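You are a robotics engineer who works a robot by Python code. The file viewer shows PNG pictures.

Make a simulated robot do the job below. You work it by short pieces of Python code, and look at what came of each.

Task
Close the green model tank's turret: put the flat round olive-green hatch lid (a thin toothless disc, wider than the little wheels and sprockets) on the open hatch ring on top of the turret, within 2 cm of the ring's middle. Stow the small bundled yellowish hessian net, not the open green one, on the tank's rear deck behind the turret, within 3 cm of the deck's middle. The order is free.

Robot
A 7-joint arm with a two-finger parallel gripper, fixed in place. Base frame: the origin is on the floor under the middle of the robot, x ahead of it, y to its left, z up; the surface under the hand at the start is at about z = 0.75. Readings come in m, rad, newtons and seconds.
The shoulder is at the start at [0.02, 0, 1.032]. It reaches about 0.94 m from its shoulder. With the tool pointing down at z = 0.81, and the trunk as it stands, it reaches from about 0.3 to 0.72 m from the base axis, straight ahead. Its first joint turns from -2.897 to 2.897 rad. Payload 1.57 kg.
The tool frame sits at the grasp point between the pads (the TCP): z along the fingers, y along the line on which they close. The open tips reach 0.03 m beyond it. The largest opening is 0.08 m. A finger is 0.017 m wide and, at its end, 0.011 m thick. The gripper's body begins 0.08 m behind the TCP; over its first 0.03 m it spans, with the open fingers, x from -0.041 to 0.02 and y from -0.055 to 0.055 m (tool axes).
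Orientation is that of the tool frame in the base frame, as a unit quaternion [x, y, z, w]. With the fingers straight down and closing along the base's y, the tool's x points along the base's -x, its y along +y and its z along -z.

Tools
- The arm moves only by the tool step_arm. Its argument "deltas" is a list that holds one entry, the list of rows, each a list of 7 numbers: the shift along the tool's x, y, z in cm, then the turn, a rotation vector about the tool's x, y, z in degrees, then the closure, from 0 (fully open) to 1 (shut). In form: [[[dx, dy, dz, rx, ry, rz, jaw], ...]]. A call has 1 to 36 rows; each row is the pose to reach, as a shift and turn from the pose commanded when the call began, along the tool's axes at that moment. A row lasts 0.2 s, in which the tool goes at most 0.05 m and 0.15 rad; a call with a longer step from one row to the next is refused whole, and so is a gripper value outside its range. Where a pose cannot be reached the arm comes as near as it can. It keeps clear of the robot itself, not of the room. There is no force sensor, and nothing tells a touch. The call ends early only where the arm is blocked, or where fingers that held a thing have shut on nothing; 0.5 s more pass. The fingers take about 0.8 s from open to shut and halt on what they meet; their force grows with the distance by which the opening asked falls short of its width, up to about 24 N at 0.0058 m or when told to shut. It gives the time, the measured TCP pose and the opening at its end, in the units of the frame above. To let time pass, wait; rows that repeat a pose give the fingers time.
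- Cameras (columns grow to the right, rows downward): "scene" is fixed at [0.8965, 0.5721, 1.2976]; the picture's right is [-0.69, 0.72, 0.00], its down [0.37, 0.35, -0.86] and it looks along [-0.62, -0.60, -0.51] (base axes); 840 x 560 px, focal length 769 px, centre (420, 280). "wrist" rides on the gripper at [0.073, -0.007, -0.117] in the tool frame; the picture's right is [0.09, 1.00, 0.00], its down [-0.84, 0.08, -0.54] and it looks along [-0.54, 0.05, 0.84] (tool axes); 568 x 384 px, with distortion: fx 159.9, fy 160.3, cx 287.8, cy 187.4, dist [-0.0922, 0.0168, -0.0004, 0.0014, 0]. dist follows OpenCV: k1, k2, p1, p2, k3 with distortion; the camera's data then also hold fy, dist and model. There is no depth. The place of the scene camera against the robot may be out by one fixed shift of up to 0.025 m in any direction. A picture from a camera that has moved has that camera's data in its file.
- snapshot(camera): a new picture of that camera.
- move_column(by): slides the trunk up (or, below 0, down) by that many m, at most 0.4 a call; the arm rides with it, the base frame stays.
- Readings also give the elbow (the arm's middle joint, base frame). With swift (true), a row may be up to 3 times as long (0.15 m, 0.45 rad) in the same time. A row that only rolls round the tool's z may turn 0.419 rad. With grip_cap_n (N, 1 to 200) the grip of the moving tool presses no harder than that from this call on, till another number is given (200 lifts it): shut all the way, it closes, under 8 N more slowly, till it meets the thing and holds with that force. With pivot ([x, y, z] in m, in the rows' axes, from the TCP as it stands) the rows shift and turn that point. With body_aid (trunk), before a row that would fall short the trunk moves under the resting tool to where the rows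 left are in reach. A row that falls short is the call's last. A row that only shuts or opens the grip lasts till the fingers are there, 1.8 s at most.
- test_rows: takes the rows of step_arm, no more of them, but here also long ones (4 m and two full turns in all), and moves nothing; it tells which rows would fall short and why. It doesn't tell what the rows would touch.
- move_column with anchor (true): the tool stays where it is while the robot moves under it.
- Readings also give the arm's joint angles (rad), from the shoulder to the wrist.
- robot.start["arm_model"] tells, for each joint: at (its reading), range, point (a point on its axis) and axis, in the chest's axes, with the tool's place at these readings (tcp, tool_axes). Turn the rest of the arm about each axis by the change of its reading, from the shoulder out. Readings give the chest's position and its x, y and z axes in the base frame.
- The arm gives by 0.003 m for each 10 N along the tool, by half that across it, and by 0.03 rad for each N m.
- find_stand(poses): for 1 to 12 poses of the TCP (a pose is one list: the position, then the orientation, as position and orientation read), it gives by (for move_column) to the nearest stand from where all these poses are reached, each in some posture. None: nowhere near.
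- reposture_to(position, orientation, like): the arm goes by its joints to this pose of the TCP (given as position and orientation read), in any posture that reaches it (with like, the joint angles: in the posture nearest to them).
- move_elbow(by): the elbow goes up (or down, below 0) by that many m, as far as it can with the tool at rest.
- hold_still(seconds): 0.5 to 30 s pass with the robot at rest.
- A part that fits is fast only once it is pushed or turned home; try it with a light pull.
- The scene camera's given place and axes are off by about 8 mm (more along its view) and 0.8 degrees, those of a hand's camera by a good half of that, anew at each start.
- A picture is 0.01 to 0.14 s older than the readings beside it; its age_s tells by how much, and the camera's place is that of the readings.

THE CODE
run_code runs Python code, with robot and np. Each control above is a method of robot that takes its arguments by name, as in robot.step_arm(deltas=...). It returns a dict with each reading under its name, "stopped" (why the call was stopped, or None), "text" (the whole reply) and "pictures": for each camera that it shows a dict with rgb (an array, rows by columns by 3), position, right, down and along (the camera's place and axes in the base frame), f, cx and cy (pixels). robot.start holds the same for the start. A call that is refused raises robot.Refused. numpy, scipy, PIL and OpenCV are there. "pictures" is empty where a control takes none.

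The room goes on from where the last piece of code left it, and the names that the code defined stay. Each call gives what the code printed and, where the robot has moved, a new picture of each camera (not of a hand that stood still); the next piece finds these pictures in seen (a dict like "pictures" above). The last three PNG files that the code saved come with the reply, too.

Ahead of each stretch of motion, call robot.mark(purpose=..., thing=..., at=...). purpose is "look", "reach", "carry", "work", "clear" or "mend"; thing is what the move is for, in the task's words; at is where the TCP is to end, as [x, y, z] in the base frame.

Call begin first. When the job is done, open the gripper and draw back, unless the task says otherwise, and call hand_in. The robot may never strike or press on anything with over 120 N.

Request:
begin()

```text
The code runs in /workdir/runs/start0.
clock: 0.0
position: [0.3845, 0.3371, 0.9734]
orientation: [0.0, 1.0, -0.001, 0.0]
finger_gap: 0.0801
joint angles: [-0.728, 0.412, 0.023, 1.7, -0.01, 1.03, 0.754]
elbow: [0.1505, 0.1185, 1.3485]
trunk travel left (down, up): [-0.047, 0.068]
chest position: [-0.0007, 0.0005, 1.0324]
chest axes: [[1.0, -0.0002, 0.0], [0.0002, 1.0, 0.0], [0.0, 0.0, 1.0]]
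at 0 s; pictures: scene, wrist
```

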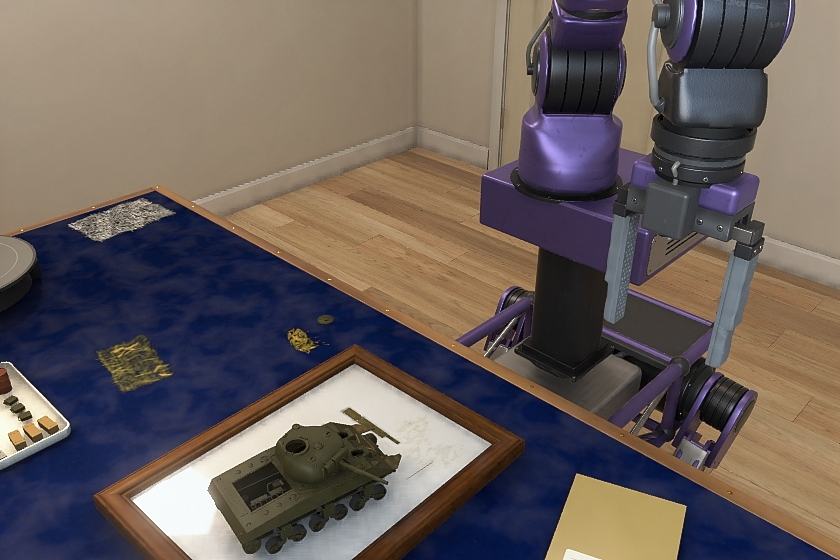

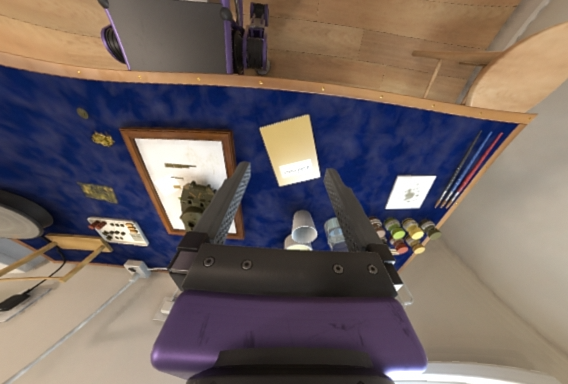

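```python
from PIL import Image
import cv2
print(robot.start.keys())
for k,v in robot.start.items():
    if k!='pictures': print(k,v)
for c,p in robot.start['pictures'].items():
    print(c,{k:v for k,v in p.items() if k!='rgb'})
def crop(p,box,s,name):
    im=Image.fromarray(p['rgb']).crop(box); im=im.resize((int(im.width*s),int(im.height*s)),Image.BICUBIC); im.save(name)
S0=robot.start['pictures']['scene'];W0=robot.start['pictures']['wrist']
crop(S0,(190,390,430,560),5,'a.png')
crop(S0,(270,300,350,365),12,'b.png')
crop(W0,(50,80,260,260),5,'c.png')
```

```text
dict_keys(['stopped', 'text', 'clock', 'position', 'orientation', 'finger_gap', 'joint angles', 'elbow', 'trunk travel left (down, up)', 'chest position', 'chest axes', 'pictures', 'arm_model'])
stopped None
text clock: 0.0
position: [0.3845, 0.3371, 0.9734]
orientation: [0.0, 1.0, -0.001, 0.0]
finger_gap: 0.0801
joint angles: [-0.728, 0.412, 0.023, 1.7, -0.01, 1.03, 0.754]
elbow: [0.1505, 0.1185, 1.3485]
trunk travel left (down, up): [-0.047, 0.068]
chest position: [-0.0007, 0.0005, 1.0324]
chest axes: [[1.0, -0.0002, 0.0], [0.0002, 1.0, 0.0], [0.0, 0.0, 1.0]]
clock 0.0
position [0.3845, 0.3371, 0.9734]
orientation [0.0, 1.0, -0.001, 0.0]
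finger_gap 0.0801
joint angles [-0.728, 0.412, 0.023, 1.7, -0.01, 1.03, 0.754]
elbow [0.1505, 0.1185, 1.3485]
trunk travel left (down, up) [-0.047, 0.068]
chest position [-0.0007, 0.0005, 1.0324]
chest axes [[1.0, -0.0002, 0.0], [0.0002, 1.0, 0.0], [0.0, 0.0, 1.0]]
arm_model {'at': [-0.7278, 0.41155, 0.02217, 1.69995, -0.0103, 1.02992, 0.75363], 'range': [[-2.86234, 2.86234], [-1.46608, 2.05949], [-2.56563, 2.56563], [0.03491, 2.56563], [-2.86234, 2.86234], [-2.00713, 2.00713], [-3.00197, 3.00197]], 'point': [[0.02, 0.0, -0.15], [0.02, 0.0, 0.0], [0.0523, 0.0287, 0.099], [0.1516, 0.1184, 0.3155], [0.2354, 0.1965, 0.2887], [0.3842, 0.3361, 0.1662], [0.3842, 0.3361, 0.0962]], 'axis': [[0.0, 0.0, -1.0], [-0.6653, 0.7466, 0.0], [0.2987, 0.2662, 0.9165], [-0.6803, 0.7329, 0.0089], [0.6252, 0.5866, -0.5148], [-0.6842, 0.7293, 0.0001], [0.0, 0.0001, -1.0]], 'slides': [False, False, False, False, False, False, False], 'tcp': [0.3842, 0.3361, -0.0588], 'tool_axes': [[-1.0, 0.0002, 0.0], [0.0002, 1.0, 0.0001], [0.0, 0.0001, -1.0]]}
scene {'position': array([0.8965, 0.5721, 1.2976]), 'right': array([-0.6913,  0.7226,  0.    ]), 'down': array([ 0.3658,  0.3499, -0.8624]), 'along': array([-0.6232, -0.5961, -0.5062]), 'f': 769.3, 'cx': 420.0, 'cy': 280.0, 'age_s': 0.045}
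wrist {'position': array([0.3099, 0.3286, 1.0903]), 'right': array([-9.080e-02,  9.959e-01, -1.000e-04]), 'down': array([0.8371, 0.0764, 0.5416]), 'along': array([ 0.5393,  0.0491, -0.8407]), 'f': 159.9, 'cx': 287.8, 'cy': 187.4, 'fy': 160.3, 'dist': array([-0.0922,  0.0168, -0.0004,  0.0014,  0.    ]), 'model': 'radial', 'age_s': 0.044}
at 0 s; pictures: a.png, b.png, c.png
```

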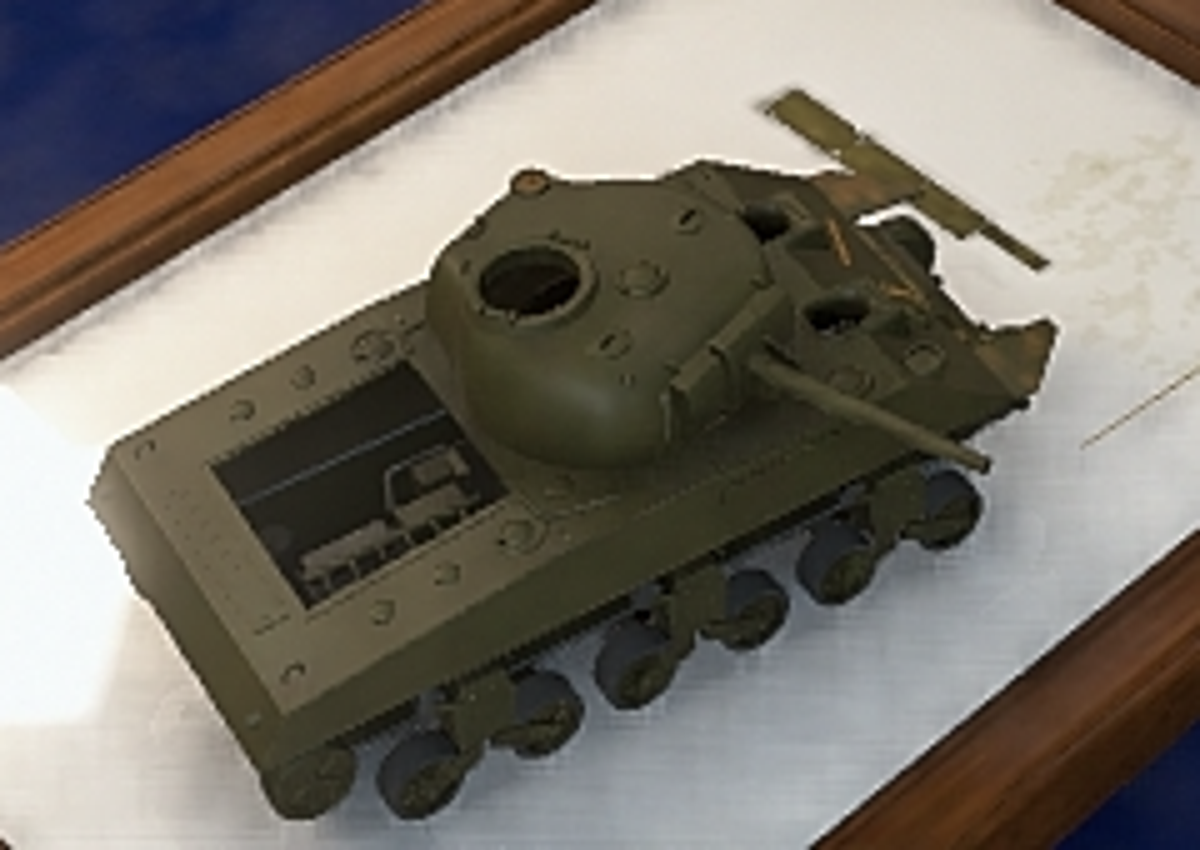

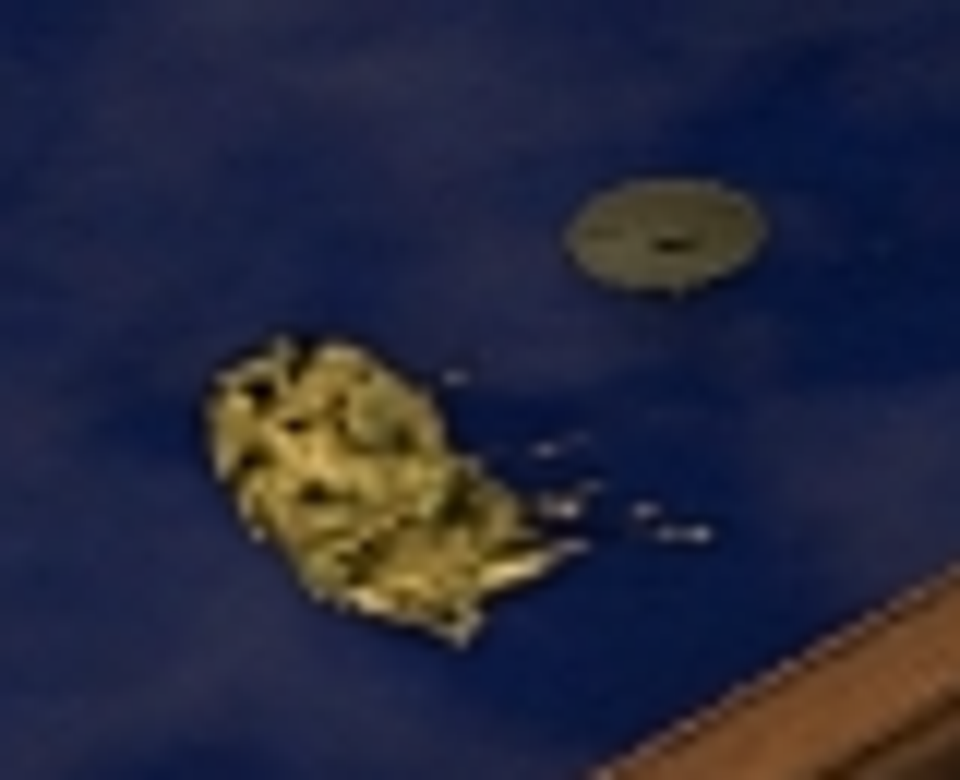

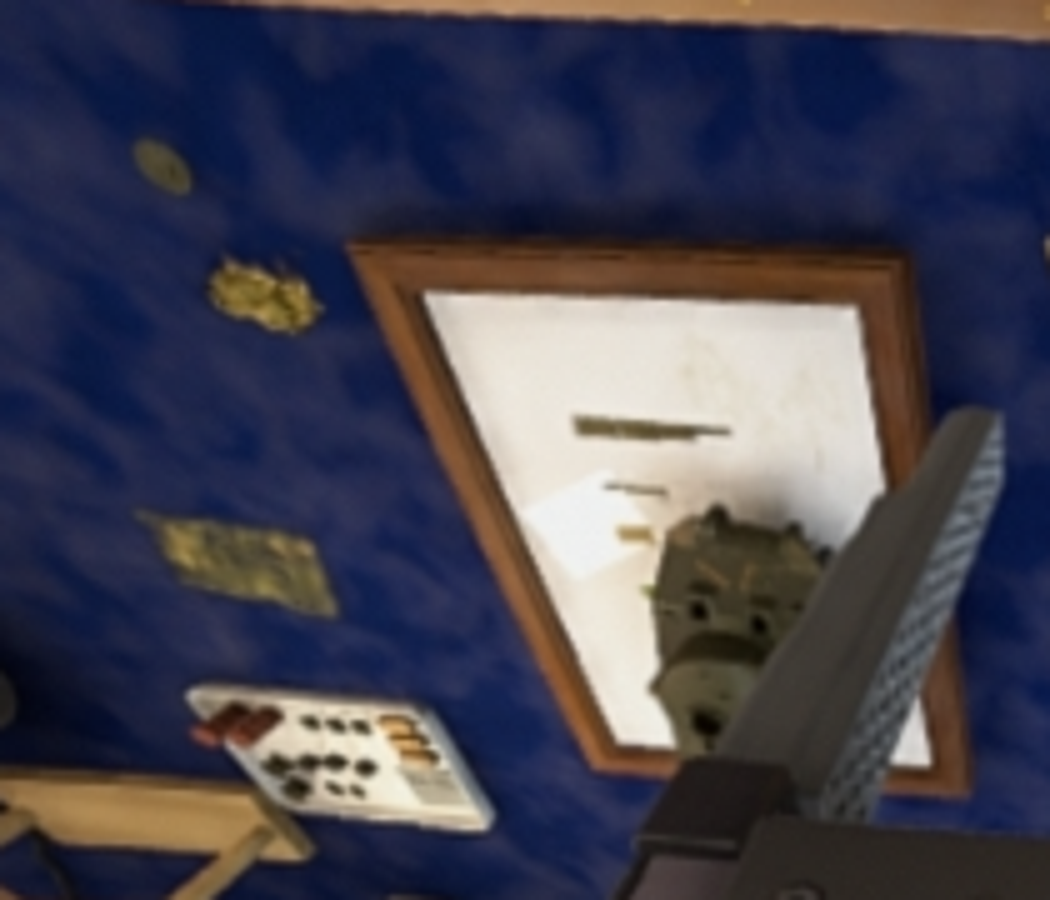

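```python
from scipy.spatial.transform import Rotation as Rot
def ray(p,u,v):
    if 'dist' in p:
        K=np.array([[p['f'],0,p['cx']],[0,p['fy'],p['cy']],[0,0,1]])
        x,y=cv2.undistortPointsIter(np.array([[[u,v]]],float),K,np.array(p['dist']),None,None,(3,100,1e-9))[0,0]
    else:
        x=(u-p['cx'])/p['f'];y=(v-p['cy'])/p['f']
    d=x*np.array(p['right'])+y*np.array(p['down'])+np.array(p['along'])
    return np.array(p['position']),d/np.linalg.norm(d)
def onz(p,u,v,z):
    o,d=ray(p,u,v);return o+d*(z-o[2])/d[2]
def proj(p,X):
    X=np.array(X,float)-p['position'];c=np.array([X@p['right'],X@p['down'],X@p['along']])
    if 'dist' in p:
        K=np.array([[p['f'],0,p['cx']],[0,p['fy'],p['cy']],[0,0,1]])
        return cv2.projectPoints(c.reshape(1,1,3),np.zeros(3),np.zeros(3),K,np.array(p['dist']))[0][0,0]
    return np.array([p['cx']+p['f']*c[0]/c[2],p['cy']+p['f']*c[1]/c[2]])
def tri(obs):
    A=np.zeros((3,3));b=np.zeros(3);rs=[]
    for p,u,v in obs:
        o,d=ray(p,u,v);M=np.eye(3)-np.outer(d,d);A+=M;b+=M@o;rs.append((o,M))
    X=np.linalg.solve(A,b)
    return X,[round(float(np.linalg.norm(M@(X-o))),4) for o,M in rs]
np.set_printoptions(precision=4,suppress=True)
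pairs={'lid':((270+665/12,300+234/12),(50+163/5,80+167/5)),
'net':((270+370/12,300+490/12),(50+265/5,80+297/5)),
'frame c1':((356.5,345),(50+348/5,80+243/5)),
'frame c2':((524,439),(50+912/5,80+254/5)),
'frame c3':((94,496),(50+592/5,80+770/5)),
'white c1':((355,363.5),(50+424/5,80+292/5)),
'white c2':((492,445),(50+858/5,80+306/5)),
'ring':((190+530/5,390+282/5),(50+706/5,80+722/5)),
'strip':((190+1043/5,390+265/5),(50+731/5,80+431/5)),
'hole1':((190+765/5,390+222/5),(50+697/5,80+609/5)),
'hole2':((190+838/5,390+314/5),(50+759/5,80+623/5)),
}
for k,(a,b) in pairs.items():
    print(k,*tri([(S0,*a),(W0,*b)]),onz(S0,*a,.75),onz(W0,*b,.75))
for s in(-1,1):
    print(proj(S0,np.array(robot.start['position'])+[0,s*.045,-.03]))
crop(S0,(570,160,800,390),4,'a.png')
crop(S0,(0,330,200,500),5,'b.png')
```

```text
lid [ 0.3781 -0.0973  0.7537] [0.0066, 0.0066] [ 0.3798 -0.0914  0.75  ] [ 0.3796 -0.113   0.75  ]
net [ 0.4314 -0.0812  0.7546] [0.0065, 0.0065] [ 0.432  -0.0765  0.75  ] [ 0.4347 -0.0974  0.75  ]
frame c1 [ 0.4008 -0.0127  0.7667] [0.0073, 0.0073] [ 0.3904 -0.0201  0.75  ] [ 0.4071 -0.0417  0.75  ]
frame c2 [0.3932 0.2302 0.7609] [0.007, 0.007] [0.3836 0.2312 0.75  ] [0.3982 0.2195 0.75  ]
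frame c3 [ 0.7315 -0.0155  0.7598] [0.0066, 0.0066] [ 0.73   -0.0163  0.75  ] [ 0.7504 -0.0356  0.75  ]
white c1 [0.4222 0.0078 0.7607] [0.007, 0.007] [0.4171 0.0068 0.75  ] [ 0.4278 -0.0129  0.75  ]
white c2 [0.4173 0.206  0.756 ] [0.0093, 0.0093] [0.4136 0.2129 0.75  ] [0.4224 0.1938 0.75  ]
ring [0.6001 0.1299 0.827 ] [0.007, 0.007] [0.5545 0.0686 0.75  ] [0.6923 0.0602 0.75  ]
strip [0.481  0.1368 0.7571] [0.008, 0.008] [0.478  0.1412 0.75  ] [0.488  0.1232 0.75  ]
hole1 [0.5469 0.1303 0.8076] [0.0078, 0.0078] [0.5091 0.0899 0.75  ] [0.601  0.0783 0.75  ]
hole2 [0.5535 0.1576 0.8061] [0.0077, 0.0077] [0.5171 0.1214 0.75  ] [0.6073 0.1129 0.75  ]
[595.3232 303.3588]
[692.4999 345.0165]
at 0 s; pictures: a.png, b.png
```

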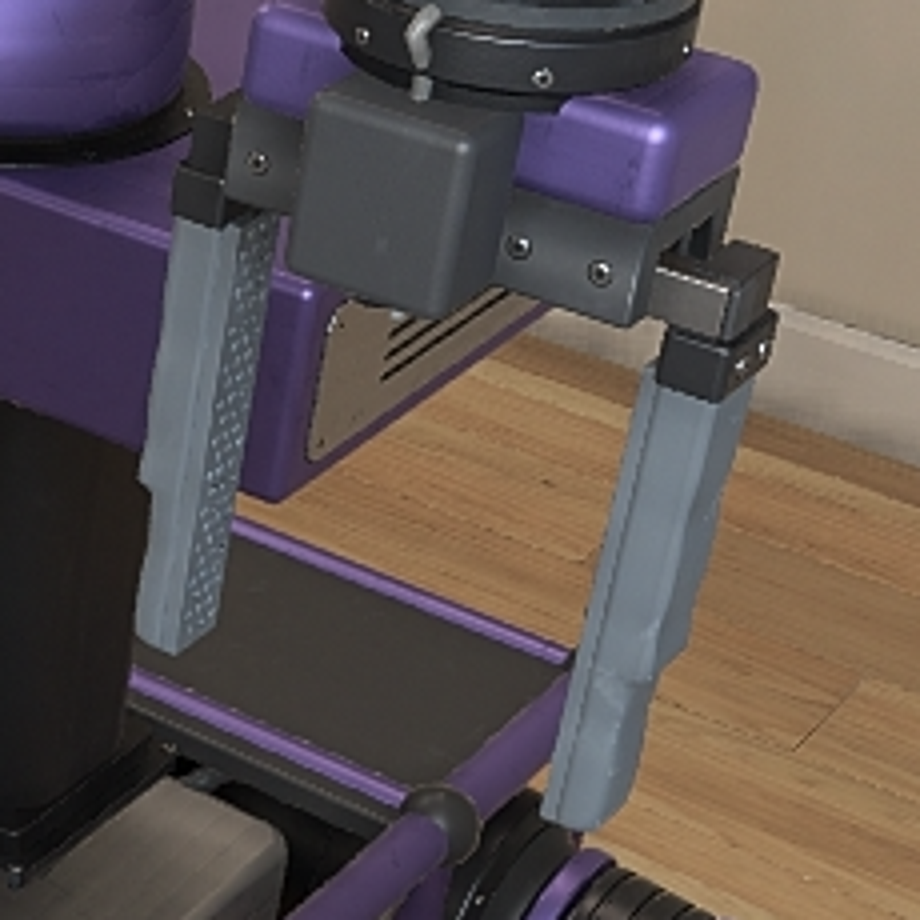

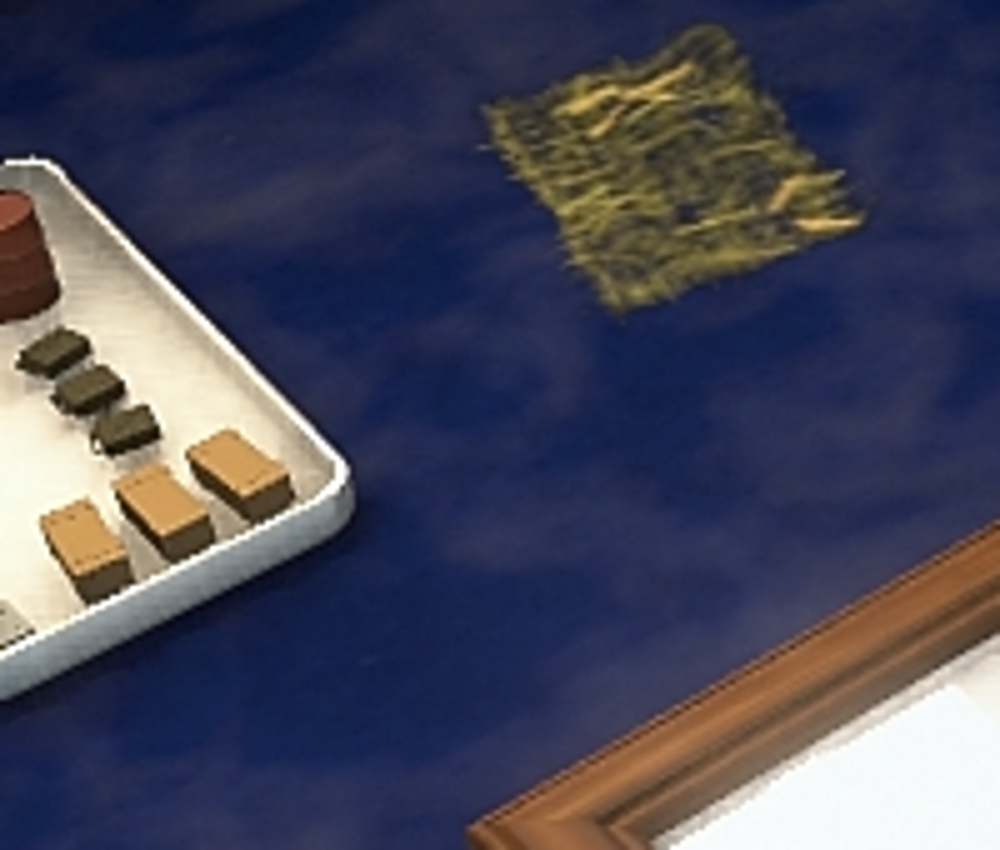

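```python
crop(W0,(210,145,370,225),7,'a.png')
crop(S0,(595,290,745,380),8,'b.png')
crop(W0,(60,95,130,160),14,'c.png')
P0=np.array(robot.start['position']);R0=Rot.from_quat(robot.start['orientation'])
for sy in(-1,1):
    for sx in(-1,1):
        print(sx,sy,(proj(W0,P0+R0.apply([sx*.0085,sy*.04,.03]))-[210,145])*7)
```

```text
-1 -1 [284.6767 214.0402]
1 -1 [281.0583 108.8728]
-1 1 [810.3097 255.3013]
1 1 [835.411  154.8927]
at 0 s; pictures: a.png, b.png, c.png
```

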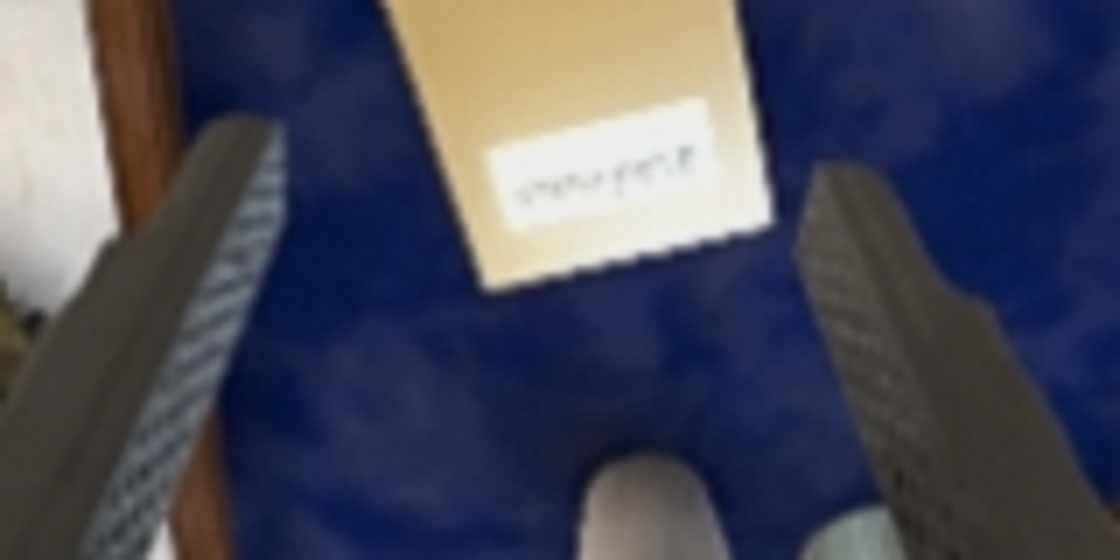

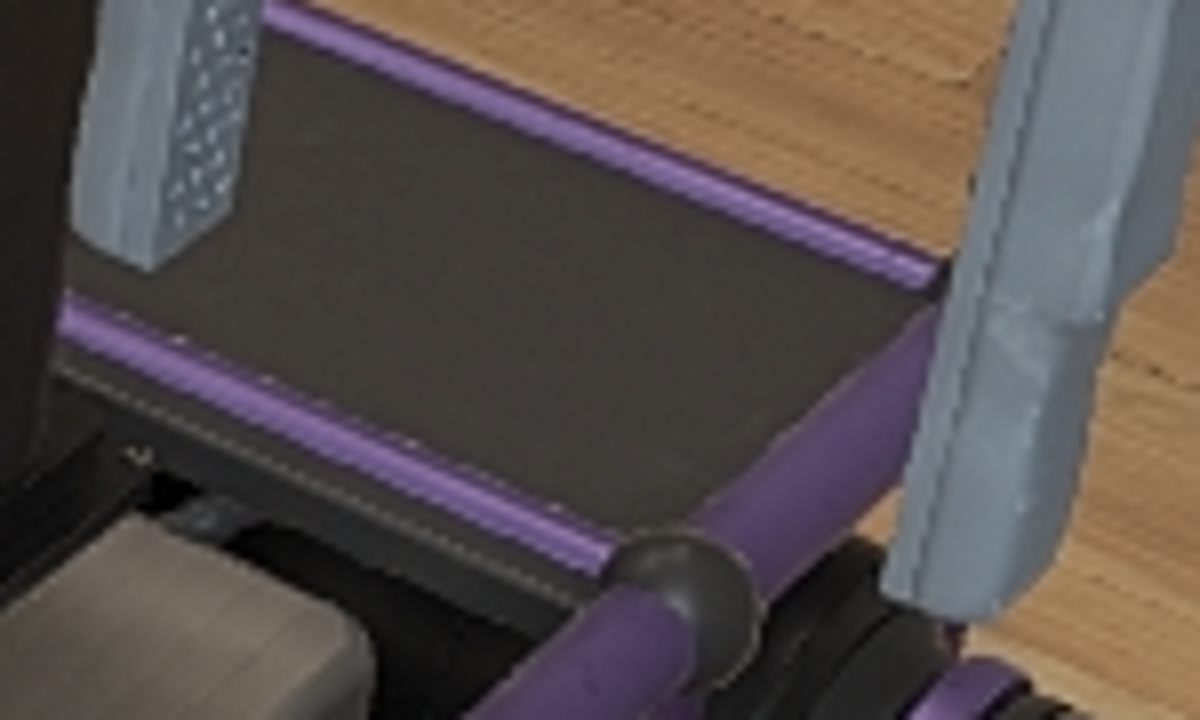

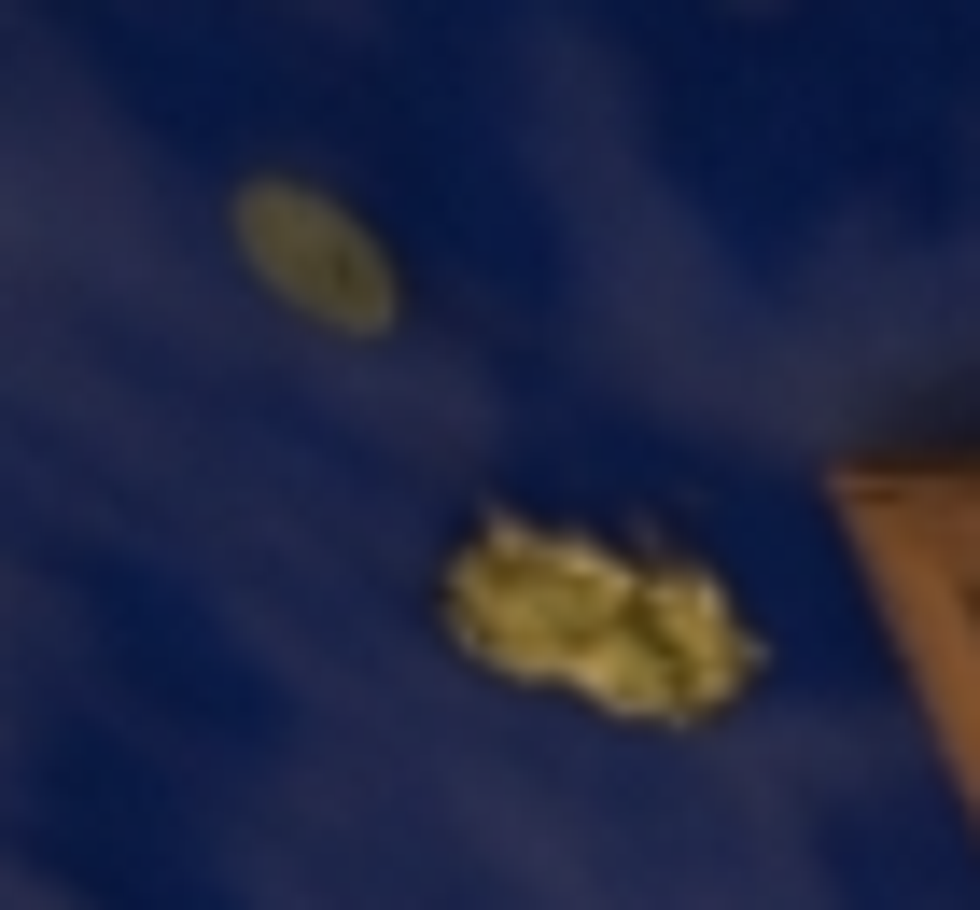

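```python
from scipy.optimize import least_squares
def camR(p): 
    M=np.stack([p['right'],p['down'],p['along']],1);return Rot.from_matrix(M)
Wt=R0.inv().apply(W0['position']-P0);WR=R0.inv()*camR(W0)
print(Wt,WR.as_matrix().T)
poses={0:(P0,R0)}
def mk(base,t,R):
    M=R.as_matrix();q={k:v for k,v in base.items() if k!='rgb'};q.update(position=t,right=M[:,0],down=M[:,1],along=M[:,2]);return q
def scam(c): return mk(S0,S0['position']+c[0:3],Rot.from_rotvec(c[3:6])*camR(S0))
def wcam(c,P,R): return mk(W0,P+R.apply(Wt+c[6:9]),R*Rot.from_rotvec(c[9:12])*WR)
obs=[] # (name, 'S' or pose id, u,v,sigma)
for k,(a,b) in pairs.items():
    if k=='white c2': continue
    sg=2 if k in('net','frame c3') else .7
    obs+=[(k,'S',*a,sg),(k,0,*b,sg)]
tobs=[ # (cam, pose, tool pt, u,v,sig)
('S',0,[-.0085,-.04,.03],595+153/8,290+273/8,1),('S',0,[.0085,-.04,.03],595+232/8,290+212/8,1),('S',0,[-.0085,.04,.03],595+880/8,290+595/8,1),
('W',0,[.0085,-.04,.03],210+283/7,145+119/7,1),('W',0,[-.0085,-.04,.03],210+286/7,145+213/7,1),('W',0,[.0085,.04,.03],210+817/7,145+160/7,1),('W',0,[-.0085,.04,.03],210+794/7,145+250/7,1)]
zpri={'lid':(.752,.004)}
def solve(verbose=True):
    global C,PT,PO,COV
    names=sorted({o[0] for o in obs});ids=sorted(poses)
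    x0=[np.zeros(12),np.zeros(6*len(ids))]
    for n in names:
        oo=[(scam(np.zeros(12)) if o[1]=='S' else wcam(np.zeros(12),*poses[o[1]]),o[2],o[3]) for o in obs if o[0]==n]
        x0.append(tri(oo)[0] if len(oo)>1 else onz(*oo[0],.75))
    x0=np.concatenate(x0);k0=12+6*len(ids)
    def un(x):
        po={i:(poses[i][0]+x[12+6*j:15+6*j],Rot.from_rotvec(x[15+6*j:18+6*j])*poses[i][1]) for j,i in enumerate(ids)}
        return x[:12],po,{n:x[k0+3*j:k0+3*j+3] for j,n in enumerate(names)}
    def f(x):
        c,po,pt=un(x);cs={i:wcam(c,*po[i]) for i in ids};cs['S']=scam(c)
        r=[c/np.array([.015]*3+[.012]*3+[.003]*3+[.007]*3),x[12:k0]/np.tile([.0005]*3+[.0015]*3,len(ids))]
        for n,i,u,v,s in obs:r.append((proj(cs[i],pt[n])-[u,v])/s)
        for cm,i,t,u,v,s in tobs:r.append((proj(cs['S' if cm=='S' else i],po[i][0]+po[i][1].apply(t))-[u,v])/s)
        for n,(z,s) in zpri.items():r.append([(pt[n][2]-z)/s])
        return np.concatenate(r)
    s=least_squares(f,x0,loss='soft_l1',f_scale=2,x_scale=.001)
    C,PO,PT=un(s.x);COV=np.linalg.pinv(s.jac.T@s.jac);sd=np.sqrt(np.diag(COV))
    if verbose:
        print('C',C,'\nsd',sd[:12],'cost',s.cost)
        r=s.fun[k0:]
        for j,n in enumerate(names):
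            if not n.startswith('_'):print(n,PT[n],sd[k0+3*j:k0+3*j+3],[(o[1],np.round(r[2*q:2*q+2]*o[4],1).tolist()) for q,o in enumerate(obs) if o[0]==n])
        r=r[2*len(obs):]
        for q,o in enumerate(tobs):print(o[:3],np.round(r[2*q:2*q+2]*o[5],1))
solve()
sc=scam(C)
for n,(u,v) in {'h1':(208,463),'h2':(405,358),'h3':(511,494),'h4':(307,610),'d1':(110,447),'d2':(283,716),'tur':(462,425)}.items():
    print(n,onz(sc,190+u/5,390+v/5,.805))
```

```text
[ 0.0746 -0.0087 -0.1169] [[ 0.0908  0.9959 -0.0019]
 [-0.8372  0.0753 -0.5417]
 [-0.5393  0.0508  0.8406]]
C [-0.002  -0.0222  0.0004  0.0032  0.0072  0.0013  0.0026  0.0006 -0.0036
 -0.0008 -0.0017  0.0012] 
sd [0.0077 0.0049 0.0053 0.0061 0.0085 0.0077 0.0013 0.0011 0.0018 0.0053
 0.0062 0.0057] cost 8.78400801374292
frame c1 [ 0.4002 -0.0239  0.7684] [0.0027 0.0044 0.0032] [('S', [-0.1, -0.2]), (0, [0.3, -0.1])]
frame c2 [0.3933 0.2207 0.7689] [0.0019 0.0021 0.0024] [('S', [0.5, 0.4]), (0, [-2.2, 0.4])]
frame c3 [ 0.73   -0.0191  0.7667] [0.0046 0.0075 0.0068] [('S', [-0.1, -0.2]), (0, [0.6, -0.3])]
hole1 [0.5477 0.1229 0.8131] [0.0025 0.0027 0.0026] [('S', [-0.0, -0.1]), (0, [0.2, -0.1])]
hole2 [0.5542 0.1503 0.8123] [0.0024 0.0025 0.0026] [('S', [0.0, 0.0]), (0, [-0.1, 0.0])]
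lid [ 0.3765 -0.1105  0.754 ] [0.0031 0.0055 0.0034] [('S', [-0.1, -0.1]), (0, [0.2, -0.2])]
net [ 0.4309 -0.0922  0.7565] [0.0042 0.0071 0.0057] [('S', [-0.1, -0.1]), (0, [0.2, -0.1])]
ring [0.601  0.1231 0.8332] [0.0028 0.0028 0.0027] [('S', [0.0, 0.0]), (0, [-0.1, 0.0])]
strip [0.4812 0.129  0.763 ] [0.0023 0.0027 0.0028] [('S', [0.1, 0.1]), (0, [-0.2, 0.1])]
white c1 [ 0.4221 -0.0023  0.7635] [0.0026 0.0041 0.0032] [('S', [0.0, 0.0]), (0, [-0.1, 0.0])]
('S', 0, [-0.0085, -0.04, 0.03]) [-0.2 -0. ]
('S', 0, [0.0085, -0.04, 0.03]) [ 0.6 -0.3]
('S', 0, [-0.0085, 0.04, 0.03]) [-1.1 -0.1]
('W', 0, [0.0085, -0.04, 0.03]) [-0.1 -0.8]
('W', 0, [-0.0085, -0.04, 0.03]) [-0.   0.4]
('W', 0, [0.0085, 0.04, 0.03]) [ 0.7 -0.4]
('W', 0, [-0.0085, 0.04, 0.03]) [0.6 0.7]
h1 [0.651  0.0931 0.805 ]
h2 [0.6113 0.0967 0.805 ]
h3 [0.6187 0.1369 0.805 ]
h4 [0.6588 0.1334 0.805 ]
d1 [0.6608 0.0776 0.805 ]
d2 [0.6748 0.1492 0.805 ]
tur [0.6145 0.1175 0.805 ]
at 0 s; pictures: none, as the robot has not moved
```

```python
def projN(p,X):
    X=X-p['position'];c=np.stack([X@p['right'],X@p['down'],X@p['along']],-1)
    if 'dist' in p:
        K=np.array([[p['f'],0,p['cx']],[0,p['fy'],p['cy']],[0,0,1]])
        x=c[:,0]/c[:,2];y=c[:,1]/c[:,2];k1,k2,p1,p2,k3=p['dist'];r2=x*x+y*y;g=1+k1*r2+k2*r2*r2
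        return np.stack([p['cx']+p['f']*(x*g+2*p1*x*y+p2*(r2+2*x*x)),p['cy']+p['fy']*(y*g+p1*(r2+2*y*y)+2*p2*x*y)],-1)
    return np.stack([p['cx']+p['f']*c[:,0]/c[:,2],p['cy']+p['f']*c[:,1]/c[:,2]],-1)
def ortho(cam,rgb,cx,cy,z,half=.05,N=600,grid=.01):
    # right=+y, down=+x
    t=(np.arange(N)+.5)/N*2*half-half
    Y,X=np.meshgrid(cy+t,cx+t);Z=z(X,Y) if callable(z) else X*0+z
    uv=projN(cam,np.stack([X.ravel(),Y.ravel(),Z.ravel()],1)).reshape(N,N,2).astype(np.float32)-.5
    im=cv2.remap(np.ascontiguousarray(rgb),uv[...,0],uv[...,1],cv2.INTER_CUBIC)
    if grid:
      for gx in np.arange(np.ceil((cx-half)/grid),(cx+half)/grid)*grid:
        r=int((gx-cx+half)/2/half*N);cv2.putText(im,'%.2f'%gx,(0,r+4),0,.4,(255,80,80))
        for gy in np.arange(np.ceil((cy-half)/grid),(cy+half)/grid)*grid:
            q=int((gy-cy+half)/2/half*N);cv2.circle(im,(q,r),1,(255,0,0),-1);cv2.putText(im,'%.2f'%gy,(q-16,10),0,.4,(255,80,80))
    return im
def save(ims,n): Image.fromarray(np.hstack(ims)).save(n)
save([ortho(scam(C),S0['rgb'],.41,-.095,.756),ortho(wcam(C,*PO[0]),W0['rgb'],.41,-.095,.756)],'a.png')
RD=Rot.from_quat([0,1,0,0])
def yawR(a): return Rot.from_euler('z',a,degrees=True)*RD
for a in(0,90,-90):
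    q=list(yawR(a).as_quat())
    print(a,robot.find_stand(poses=[[.43,-.09,.78]+q,[.376,-.11,.78]+q,[.665,.115,.83]+q,[.665,.115,.9]+q,[.6,.123,.86]+q])['text'])
```

```text
0 by: 0.0
90 by: 0.0
-90 by: 0.0
at 0 s; pictures: scene, wrist, a.png
```

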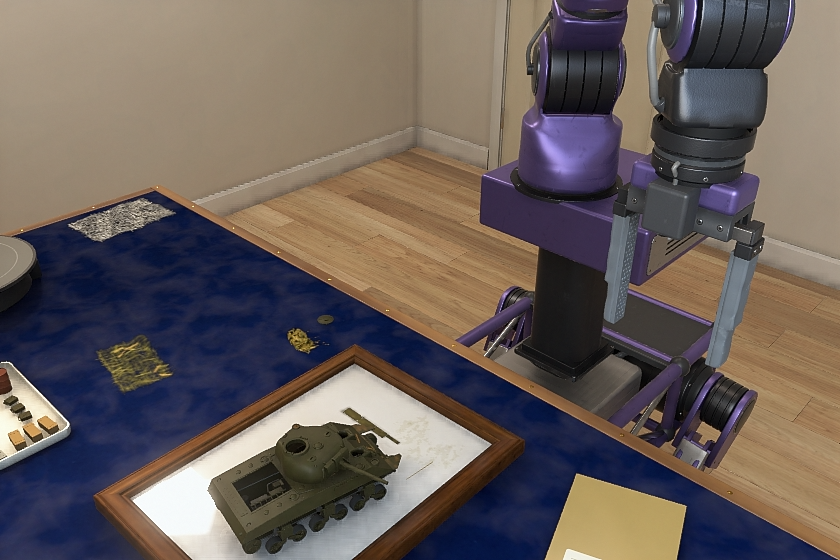

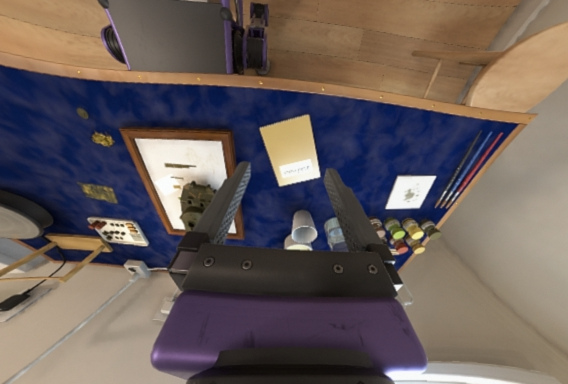

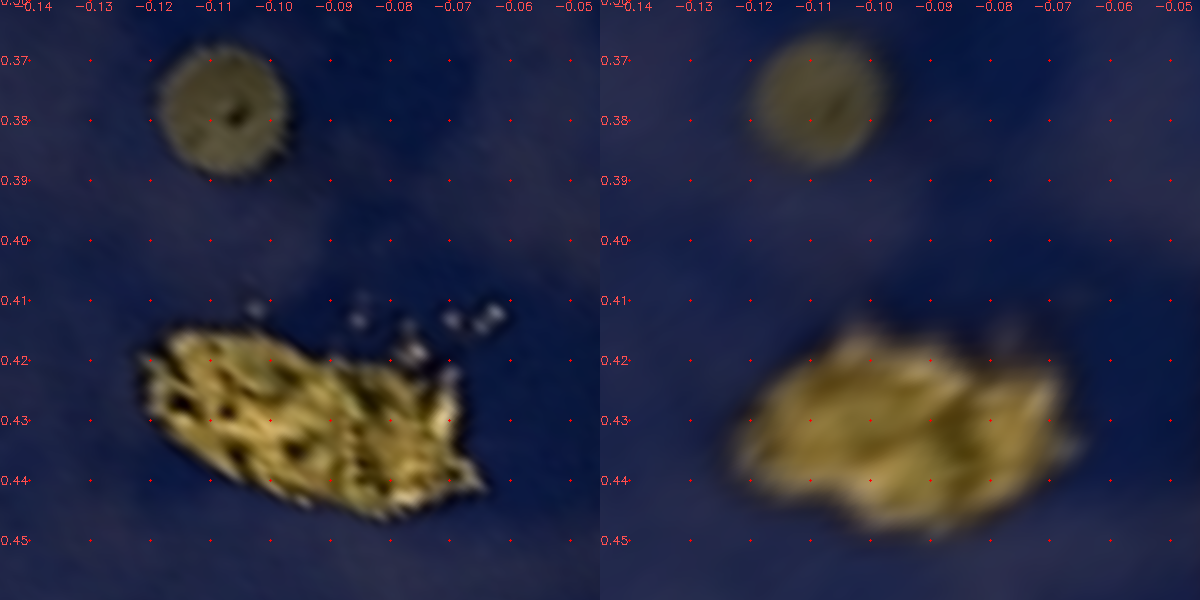

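```python
cmdP=P0.copy();cmdR=RD;cmdJ=0.
PICS={0:robot.start['pictures']}
def rows_for(path,R1,j1,n):
    # path: Bezier control points after the current pose
    pts=np.array([cmdP]+[np.array(p,float) for p in path])
    def bez(t):
        q=pts.copy()
        while len(q)>1:q=q[:-1]*(1-t)+q[1:]*t
        return q[0]
    T=np.linspace(0,1,200);B=np.array([bez(t) for t in T]);L=np.r_[0,np.cumsum(np.linalg.norm(np.diff(B,axis=0),axis=1))]
    rv=(cmdR.inv()*R1).as_rotvec(degrees=True);rows=[]
    for i in range(1,n+1):
        s=(1-np.cos(np.pi*i/n))/2
        p=bez(np.interp(s*L[-1],L,T)) if L[-1]>1e-9 else pts[-1]
        rows.append([*map(float,cmdR.inv().apply(p-cmdP)*100),*map(float,rv*s),float(j1)])
    return rows
def go(path,R1=None,j=None,n=5,**kw):
    global cmdP,cmdR,cmdJ,last
    R1=cmdR if R1 is None else R1;j=cmdJ if j is None else j
    last=robot.step_arm(deltas=[rows_for(path,R1,j,n)],**kw)
    cmdP=np.array(path[-1],float);cmdR=R1;cmdJ=j
    print('cmd',cmdP,'stopped',last['stopped']);print(last['text']);return last
def rec(i):
    a=robot.snapshot(camera='scene');b=robot.snapshot(camera='wrist')
    PICS[i]={'scene':a['pictures']['scene'],'wrist':b['pictures']['wrist']}
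    poses[i]=(np.array(last['position']),Rot.from_quat(last['orientation']))
tgt=[.432,-.093,.84]
print(robot.test_rows(deltas=[rows_for([[.432,-.093,.93],tgt],yawR(90),.35,18)])['text'])
robot.mark(purpose='reach',thing='bundled yellowish hessian net',at=[.432,-.093,.785])
go([[.432,-.093,.93],tgt],yawR(90),.35,18);rec(1)
crop(PICS[1]['wrist'],(210,90,400,230),6,'a.png')
crop(PICS[1]['scene'],(240,240,380,370),8,'b.png')
```

```text
every row is in reach
cmd [ 0.432 -0.093  0.84 ] stopped None
clock: 4.1
position: [0.4325, -0.0956, 0.8396]
orientation: [0.707, -0.707, 0.0, -0.002]
finger_gap: 0.0522
joint angles: [0.286, 0.476, 0.068, 2.073, -0.051, 0.592, -1.754]
elbow: [0.2088, -0.0522, 1.335]
joints allow a turn about the tool's z of: [5.76, -2.094]
trunk travel left (down, up): [-0.047, 0.068]
chest position: [-0.0007, 0.0005, 1.0324]
chest axes: [[1.0, 0.0, 0.0], [0.0, 1.0, 0.0], [0.0, 0.0, 1.0]]
at 4 s; pictures: scene, wrist, a.png, b.png
```

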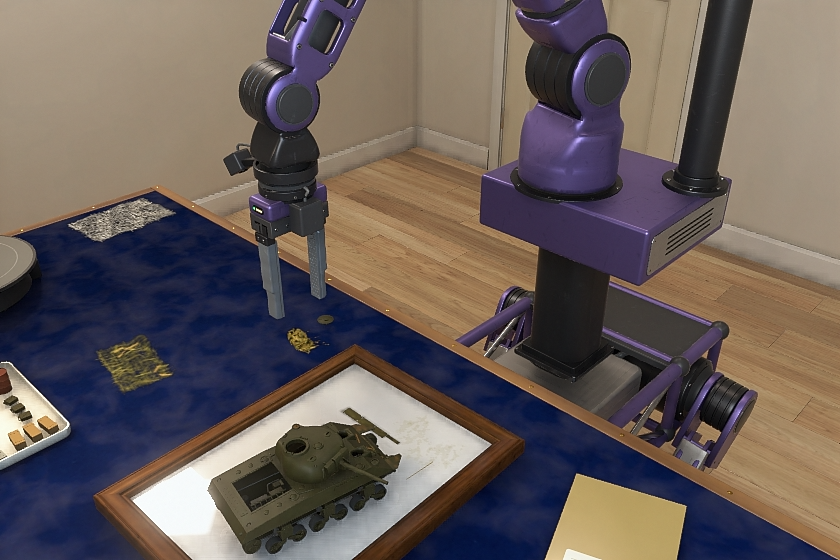

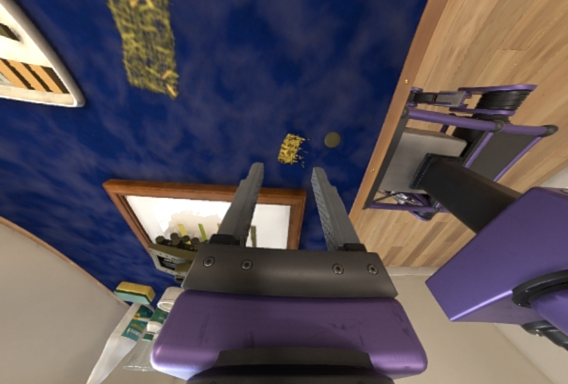

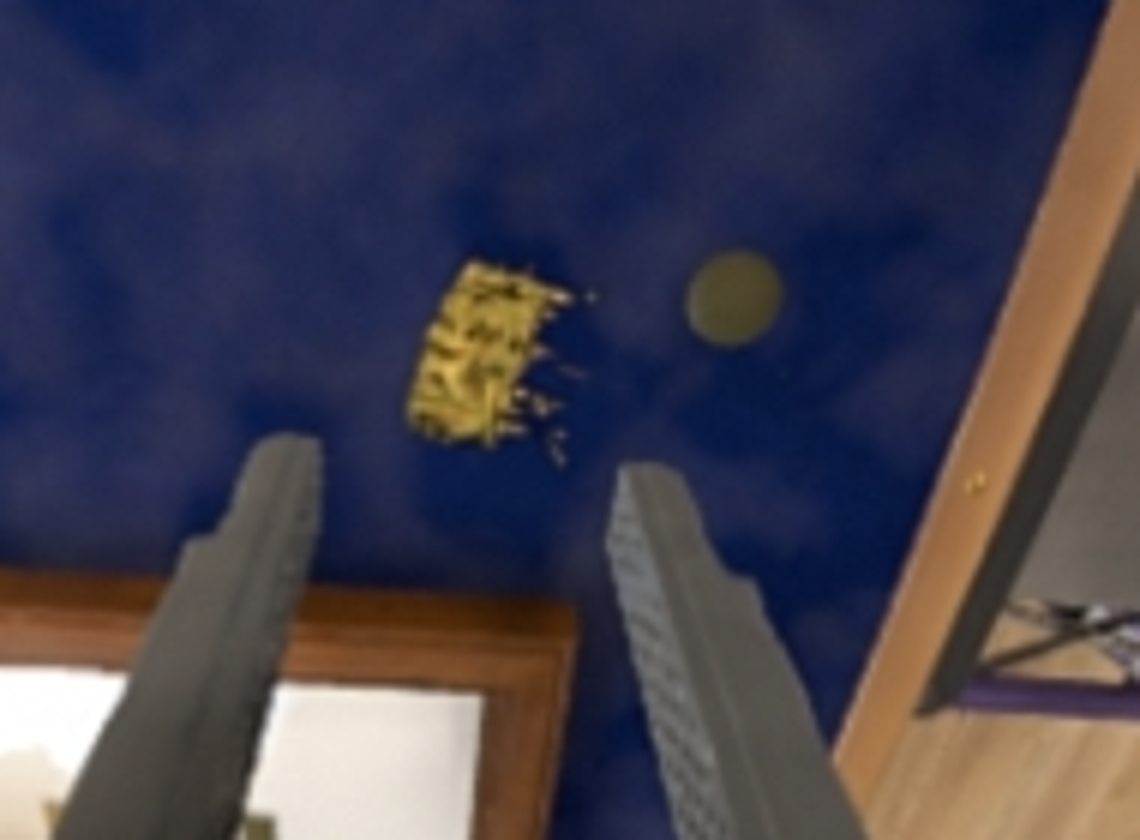

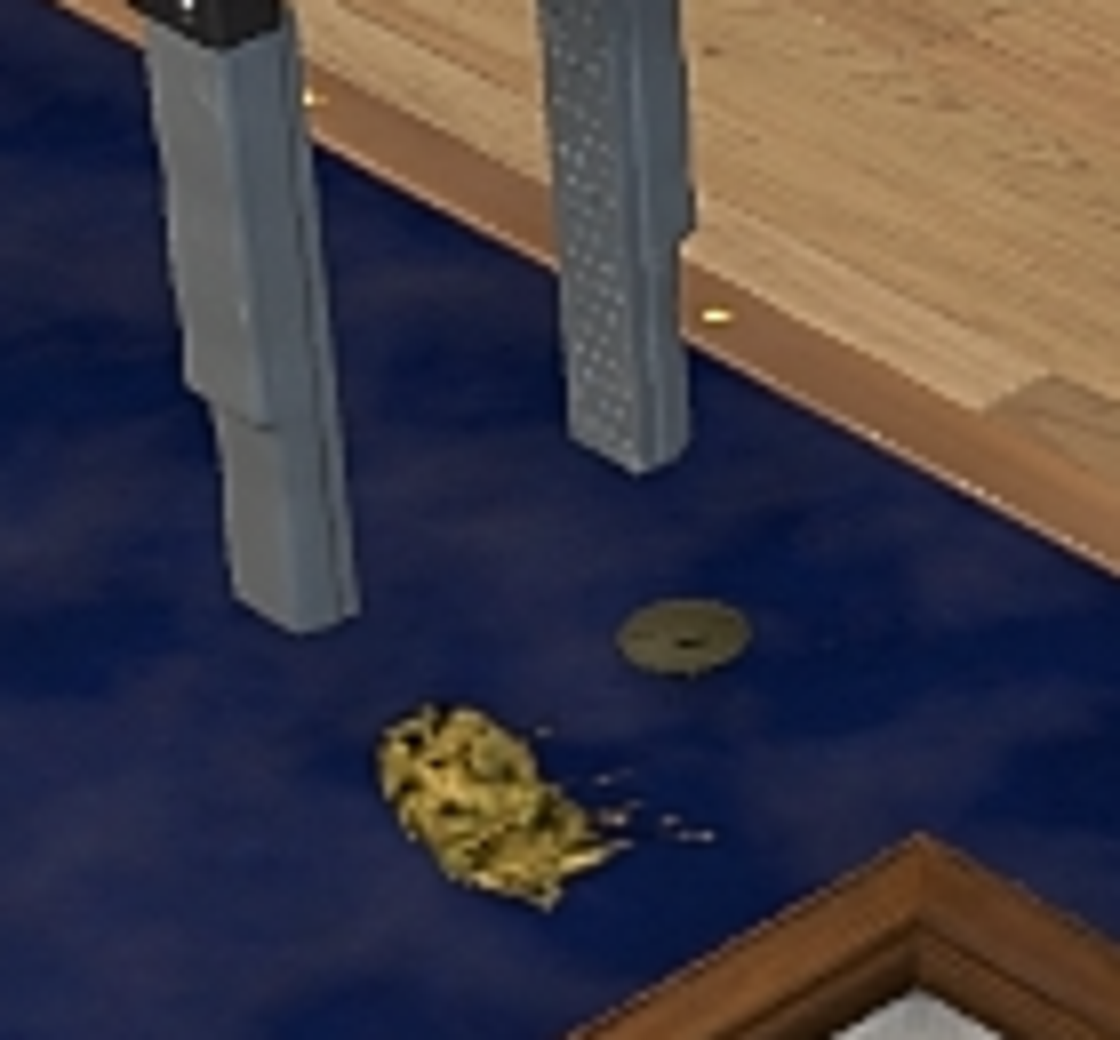

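```python
AM=robot.start['arm_model']
def fk(q,chest=(0,0,1.0324)):
    p=np.array(AM['tcp']);R=Rot.from_matrix(np.array(AM['tool_axes']).T)
    for i in range(6,-1,-1):
        a=np.array(AM['axis'][i]);r=Rot.from_rotvec(a/np.linalg.norm(a)*(q[i]-AM['at'][i]));o=np.array(AM['point'][i]);p=o+r.apply(p-o);R=r*R
    return p+chest,R
print(last['joint angles'],last['orientation']);p,R=fk(last['joint angles']);print(p,R.as_quat())
W1=PICS[1]['wrist'];P1,R1=poses[1]
print(R1.inv().apply(W1['position']-P1),(R1.inv()*camR(W1)).as_matrix().T)
g=.0261
obs+=[('lid',1,210+735/6,90+298/6,.3),('frame c1',1,210+577/6,90+603/6,1.5),('white c1',1,210+483/6,90+696/6,.5),('nail',1,210+976/6,90+482/6,.5),('nail','S',240+716/8,240+316/8,.5),('frame c3',1,103,184,2)]
tobs+=[('S',1,[-.0085,g,.03],240+641/8,240+476/8,.5),('S',1,[.0085,g,.03],240+569/8,240+435/8,.5),('S',1,[-.0085,-g,.03],240+361/8,240+610/8,.5),
('W',1,[.0085,-g,.03],210+321/6,90+437/6,.7),('W',1,[.0085,g,.03],210+619/6,90+463/6,.7),('W',1,[-.0085,g,.03],210+605/6,90+540/6,1)]
zpri={}
solve()
save([ortho(scam(C),S0['rgb'],.41,-.095,.756),ortho(wcam(C,*PO[1]),W1['rgb'],.41,-.095,.756)],'a.png')
z=.752
save([ortho(scam(C),S0['rgb'],.5,-.15,z,.2,grid=.05),ortho(wcam(C,*PO[1]),W1['rgb'],.5,-.15,z,.2,grid=.05),ortho(wcam(C,*PO[0]),W0['rgb'],.5,-.15,z,.2,grid=.05)],'b.png')
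```

```text
[0.286, 0.476, 0.068, 2.073, -0.051, 0.592, -1.754] [0.707, -0.707, 0.0, -0.002]
[ 0.4319 -0.0949  0.841 ] [-0.7071  0.7071 -0.0001  0.0017]
[ 0.072  -0.006  -0.1155] [[ 0.0935  0.9956  0.    ]
 [-0.8365  0.0786 -0.5423]
 [-0.5399  0.0507  0.8402]]
C [ 0.0032 -0.0178  0.0057 -0.0011  0.0037  0.0011  0.0034  0.0022 -0.0026
  0.0067 -0.0059  0.0056] 
sd [0.0063 0.0026 0.0035 0.0034 0.0064 0.0051 0.001  0.0008 0.0014 0.0035
 0.0054 0.0034] cost 99.8839191227593
frame c1 [ 0.3992 -0.0322  0.7646] [0.0014 0.0019 0.0019] [('S', [-0.7, 0.4]), (0, [-0.1, -0.8]), (1, [0.8, 6.4])]
frame c2 [0.3937 0.2186 0.767 ] [0.0015 0.0014 0.0018] [('S', [0.5, 0.4]), (0, [-2.2, 0.4])]
frame c3 [ 0.7337 -0.0262  0.7644] [0.0021 0.0028 0.0027] [('S', [0.8, 0.1]), (0, [0.9, -0.8]), (1, [-1.4, -0.5])]
hole1 [0.5495 0.119  0.812 ] [0.0014 0.0016 0.0018] [('S', [-0.0, -0.0]), (0, [0.1, -0.0])]
hole2 [0.556  0.1467 0.811 ] [0.0014 0.0015 0.0018] [('S', [0.0, 0.0]), (0, [-0.1, 0.0])]
lid [ 0.377  -0.118   0.7525] [0.001  0.0009 0.0012] [('S', [-0.7, 0.2]), (0, [0.4, 0.3]), (1, [0.2, 0.1])]
nail [ 0.3577 -0.1154  0.8293] [0.0048 0.0035 0.0077] [(1, [-1.3, -0.7]), ('S', [4.5, -15.8])]
net [ 0.4311 -0.0995  0.755 ] [0.0033 0.0053 0.0049] [('S', [-0.1, -0.1]), (0, [0.2, -0.1])]
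ring [0.6033 0.119  0.8324] [0.0015 0.0018 0.0019] [('S', [0.0, 0.0]), (0, [-0.1, 0.0])]
strip [0.4824 0.1252 0.7612] [0.0014 0.0015 0.0019] [('S', [0.1, 0.1]), (0, [-0.2, 0.1])]
white c1 [ 0.4219 -0.0089  0.7609] [0.0009 0.001  0.001 ] [('S', [-0.2, 0.3]), (0, [-0.3, -0.3]), (1, [0.0, 0.1])]
('S', 0, [-0.0085, -0.04, 0.03]) [0.  0.2]
('S', 0, [0.0085, -0.04, 0.03]) [ 0.7 -0.1]
('S', 0, [-0.0085, 0.04, 0.03]) [-1.9 -0.7]
('W', 0, [0.0085, -0.04, 0.03]) [-0.4 -0.4]
('W', 0, [-0.0085, -0.04, 0.03]) [-0.2  0.8]
('W', 0, [0.0085, 0.04, 0.03]) [0.8 0. ]
('W', 0, [-0.0085, 0.04, 0.03]) [0.7 1.1]
('S', 1, [-0.0085, 0.0261, 0.03]) [-0.4  0.2]
('S', 1, [0.0085, 0.0261, 0.03]) [-0.3  0.3]
('S', 1, [-0.0085, -0.0261, 0.03]) [0.3 0.1]
('W', 1, [0.0085, -0.0261, 0.03]) [ 0.1 -0.2]
('W', 1, [0.0085, 0.0261, 0.03]) [ 1.2 -0.4]
('W', 1, [-0.0085, 0.0261, 0.03]) [0.8 0.9]
at 4 s; pictures: a.png, b.png
```

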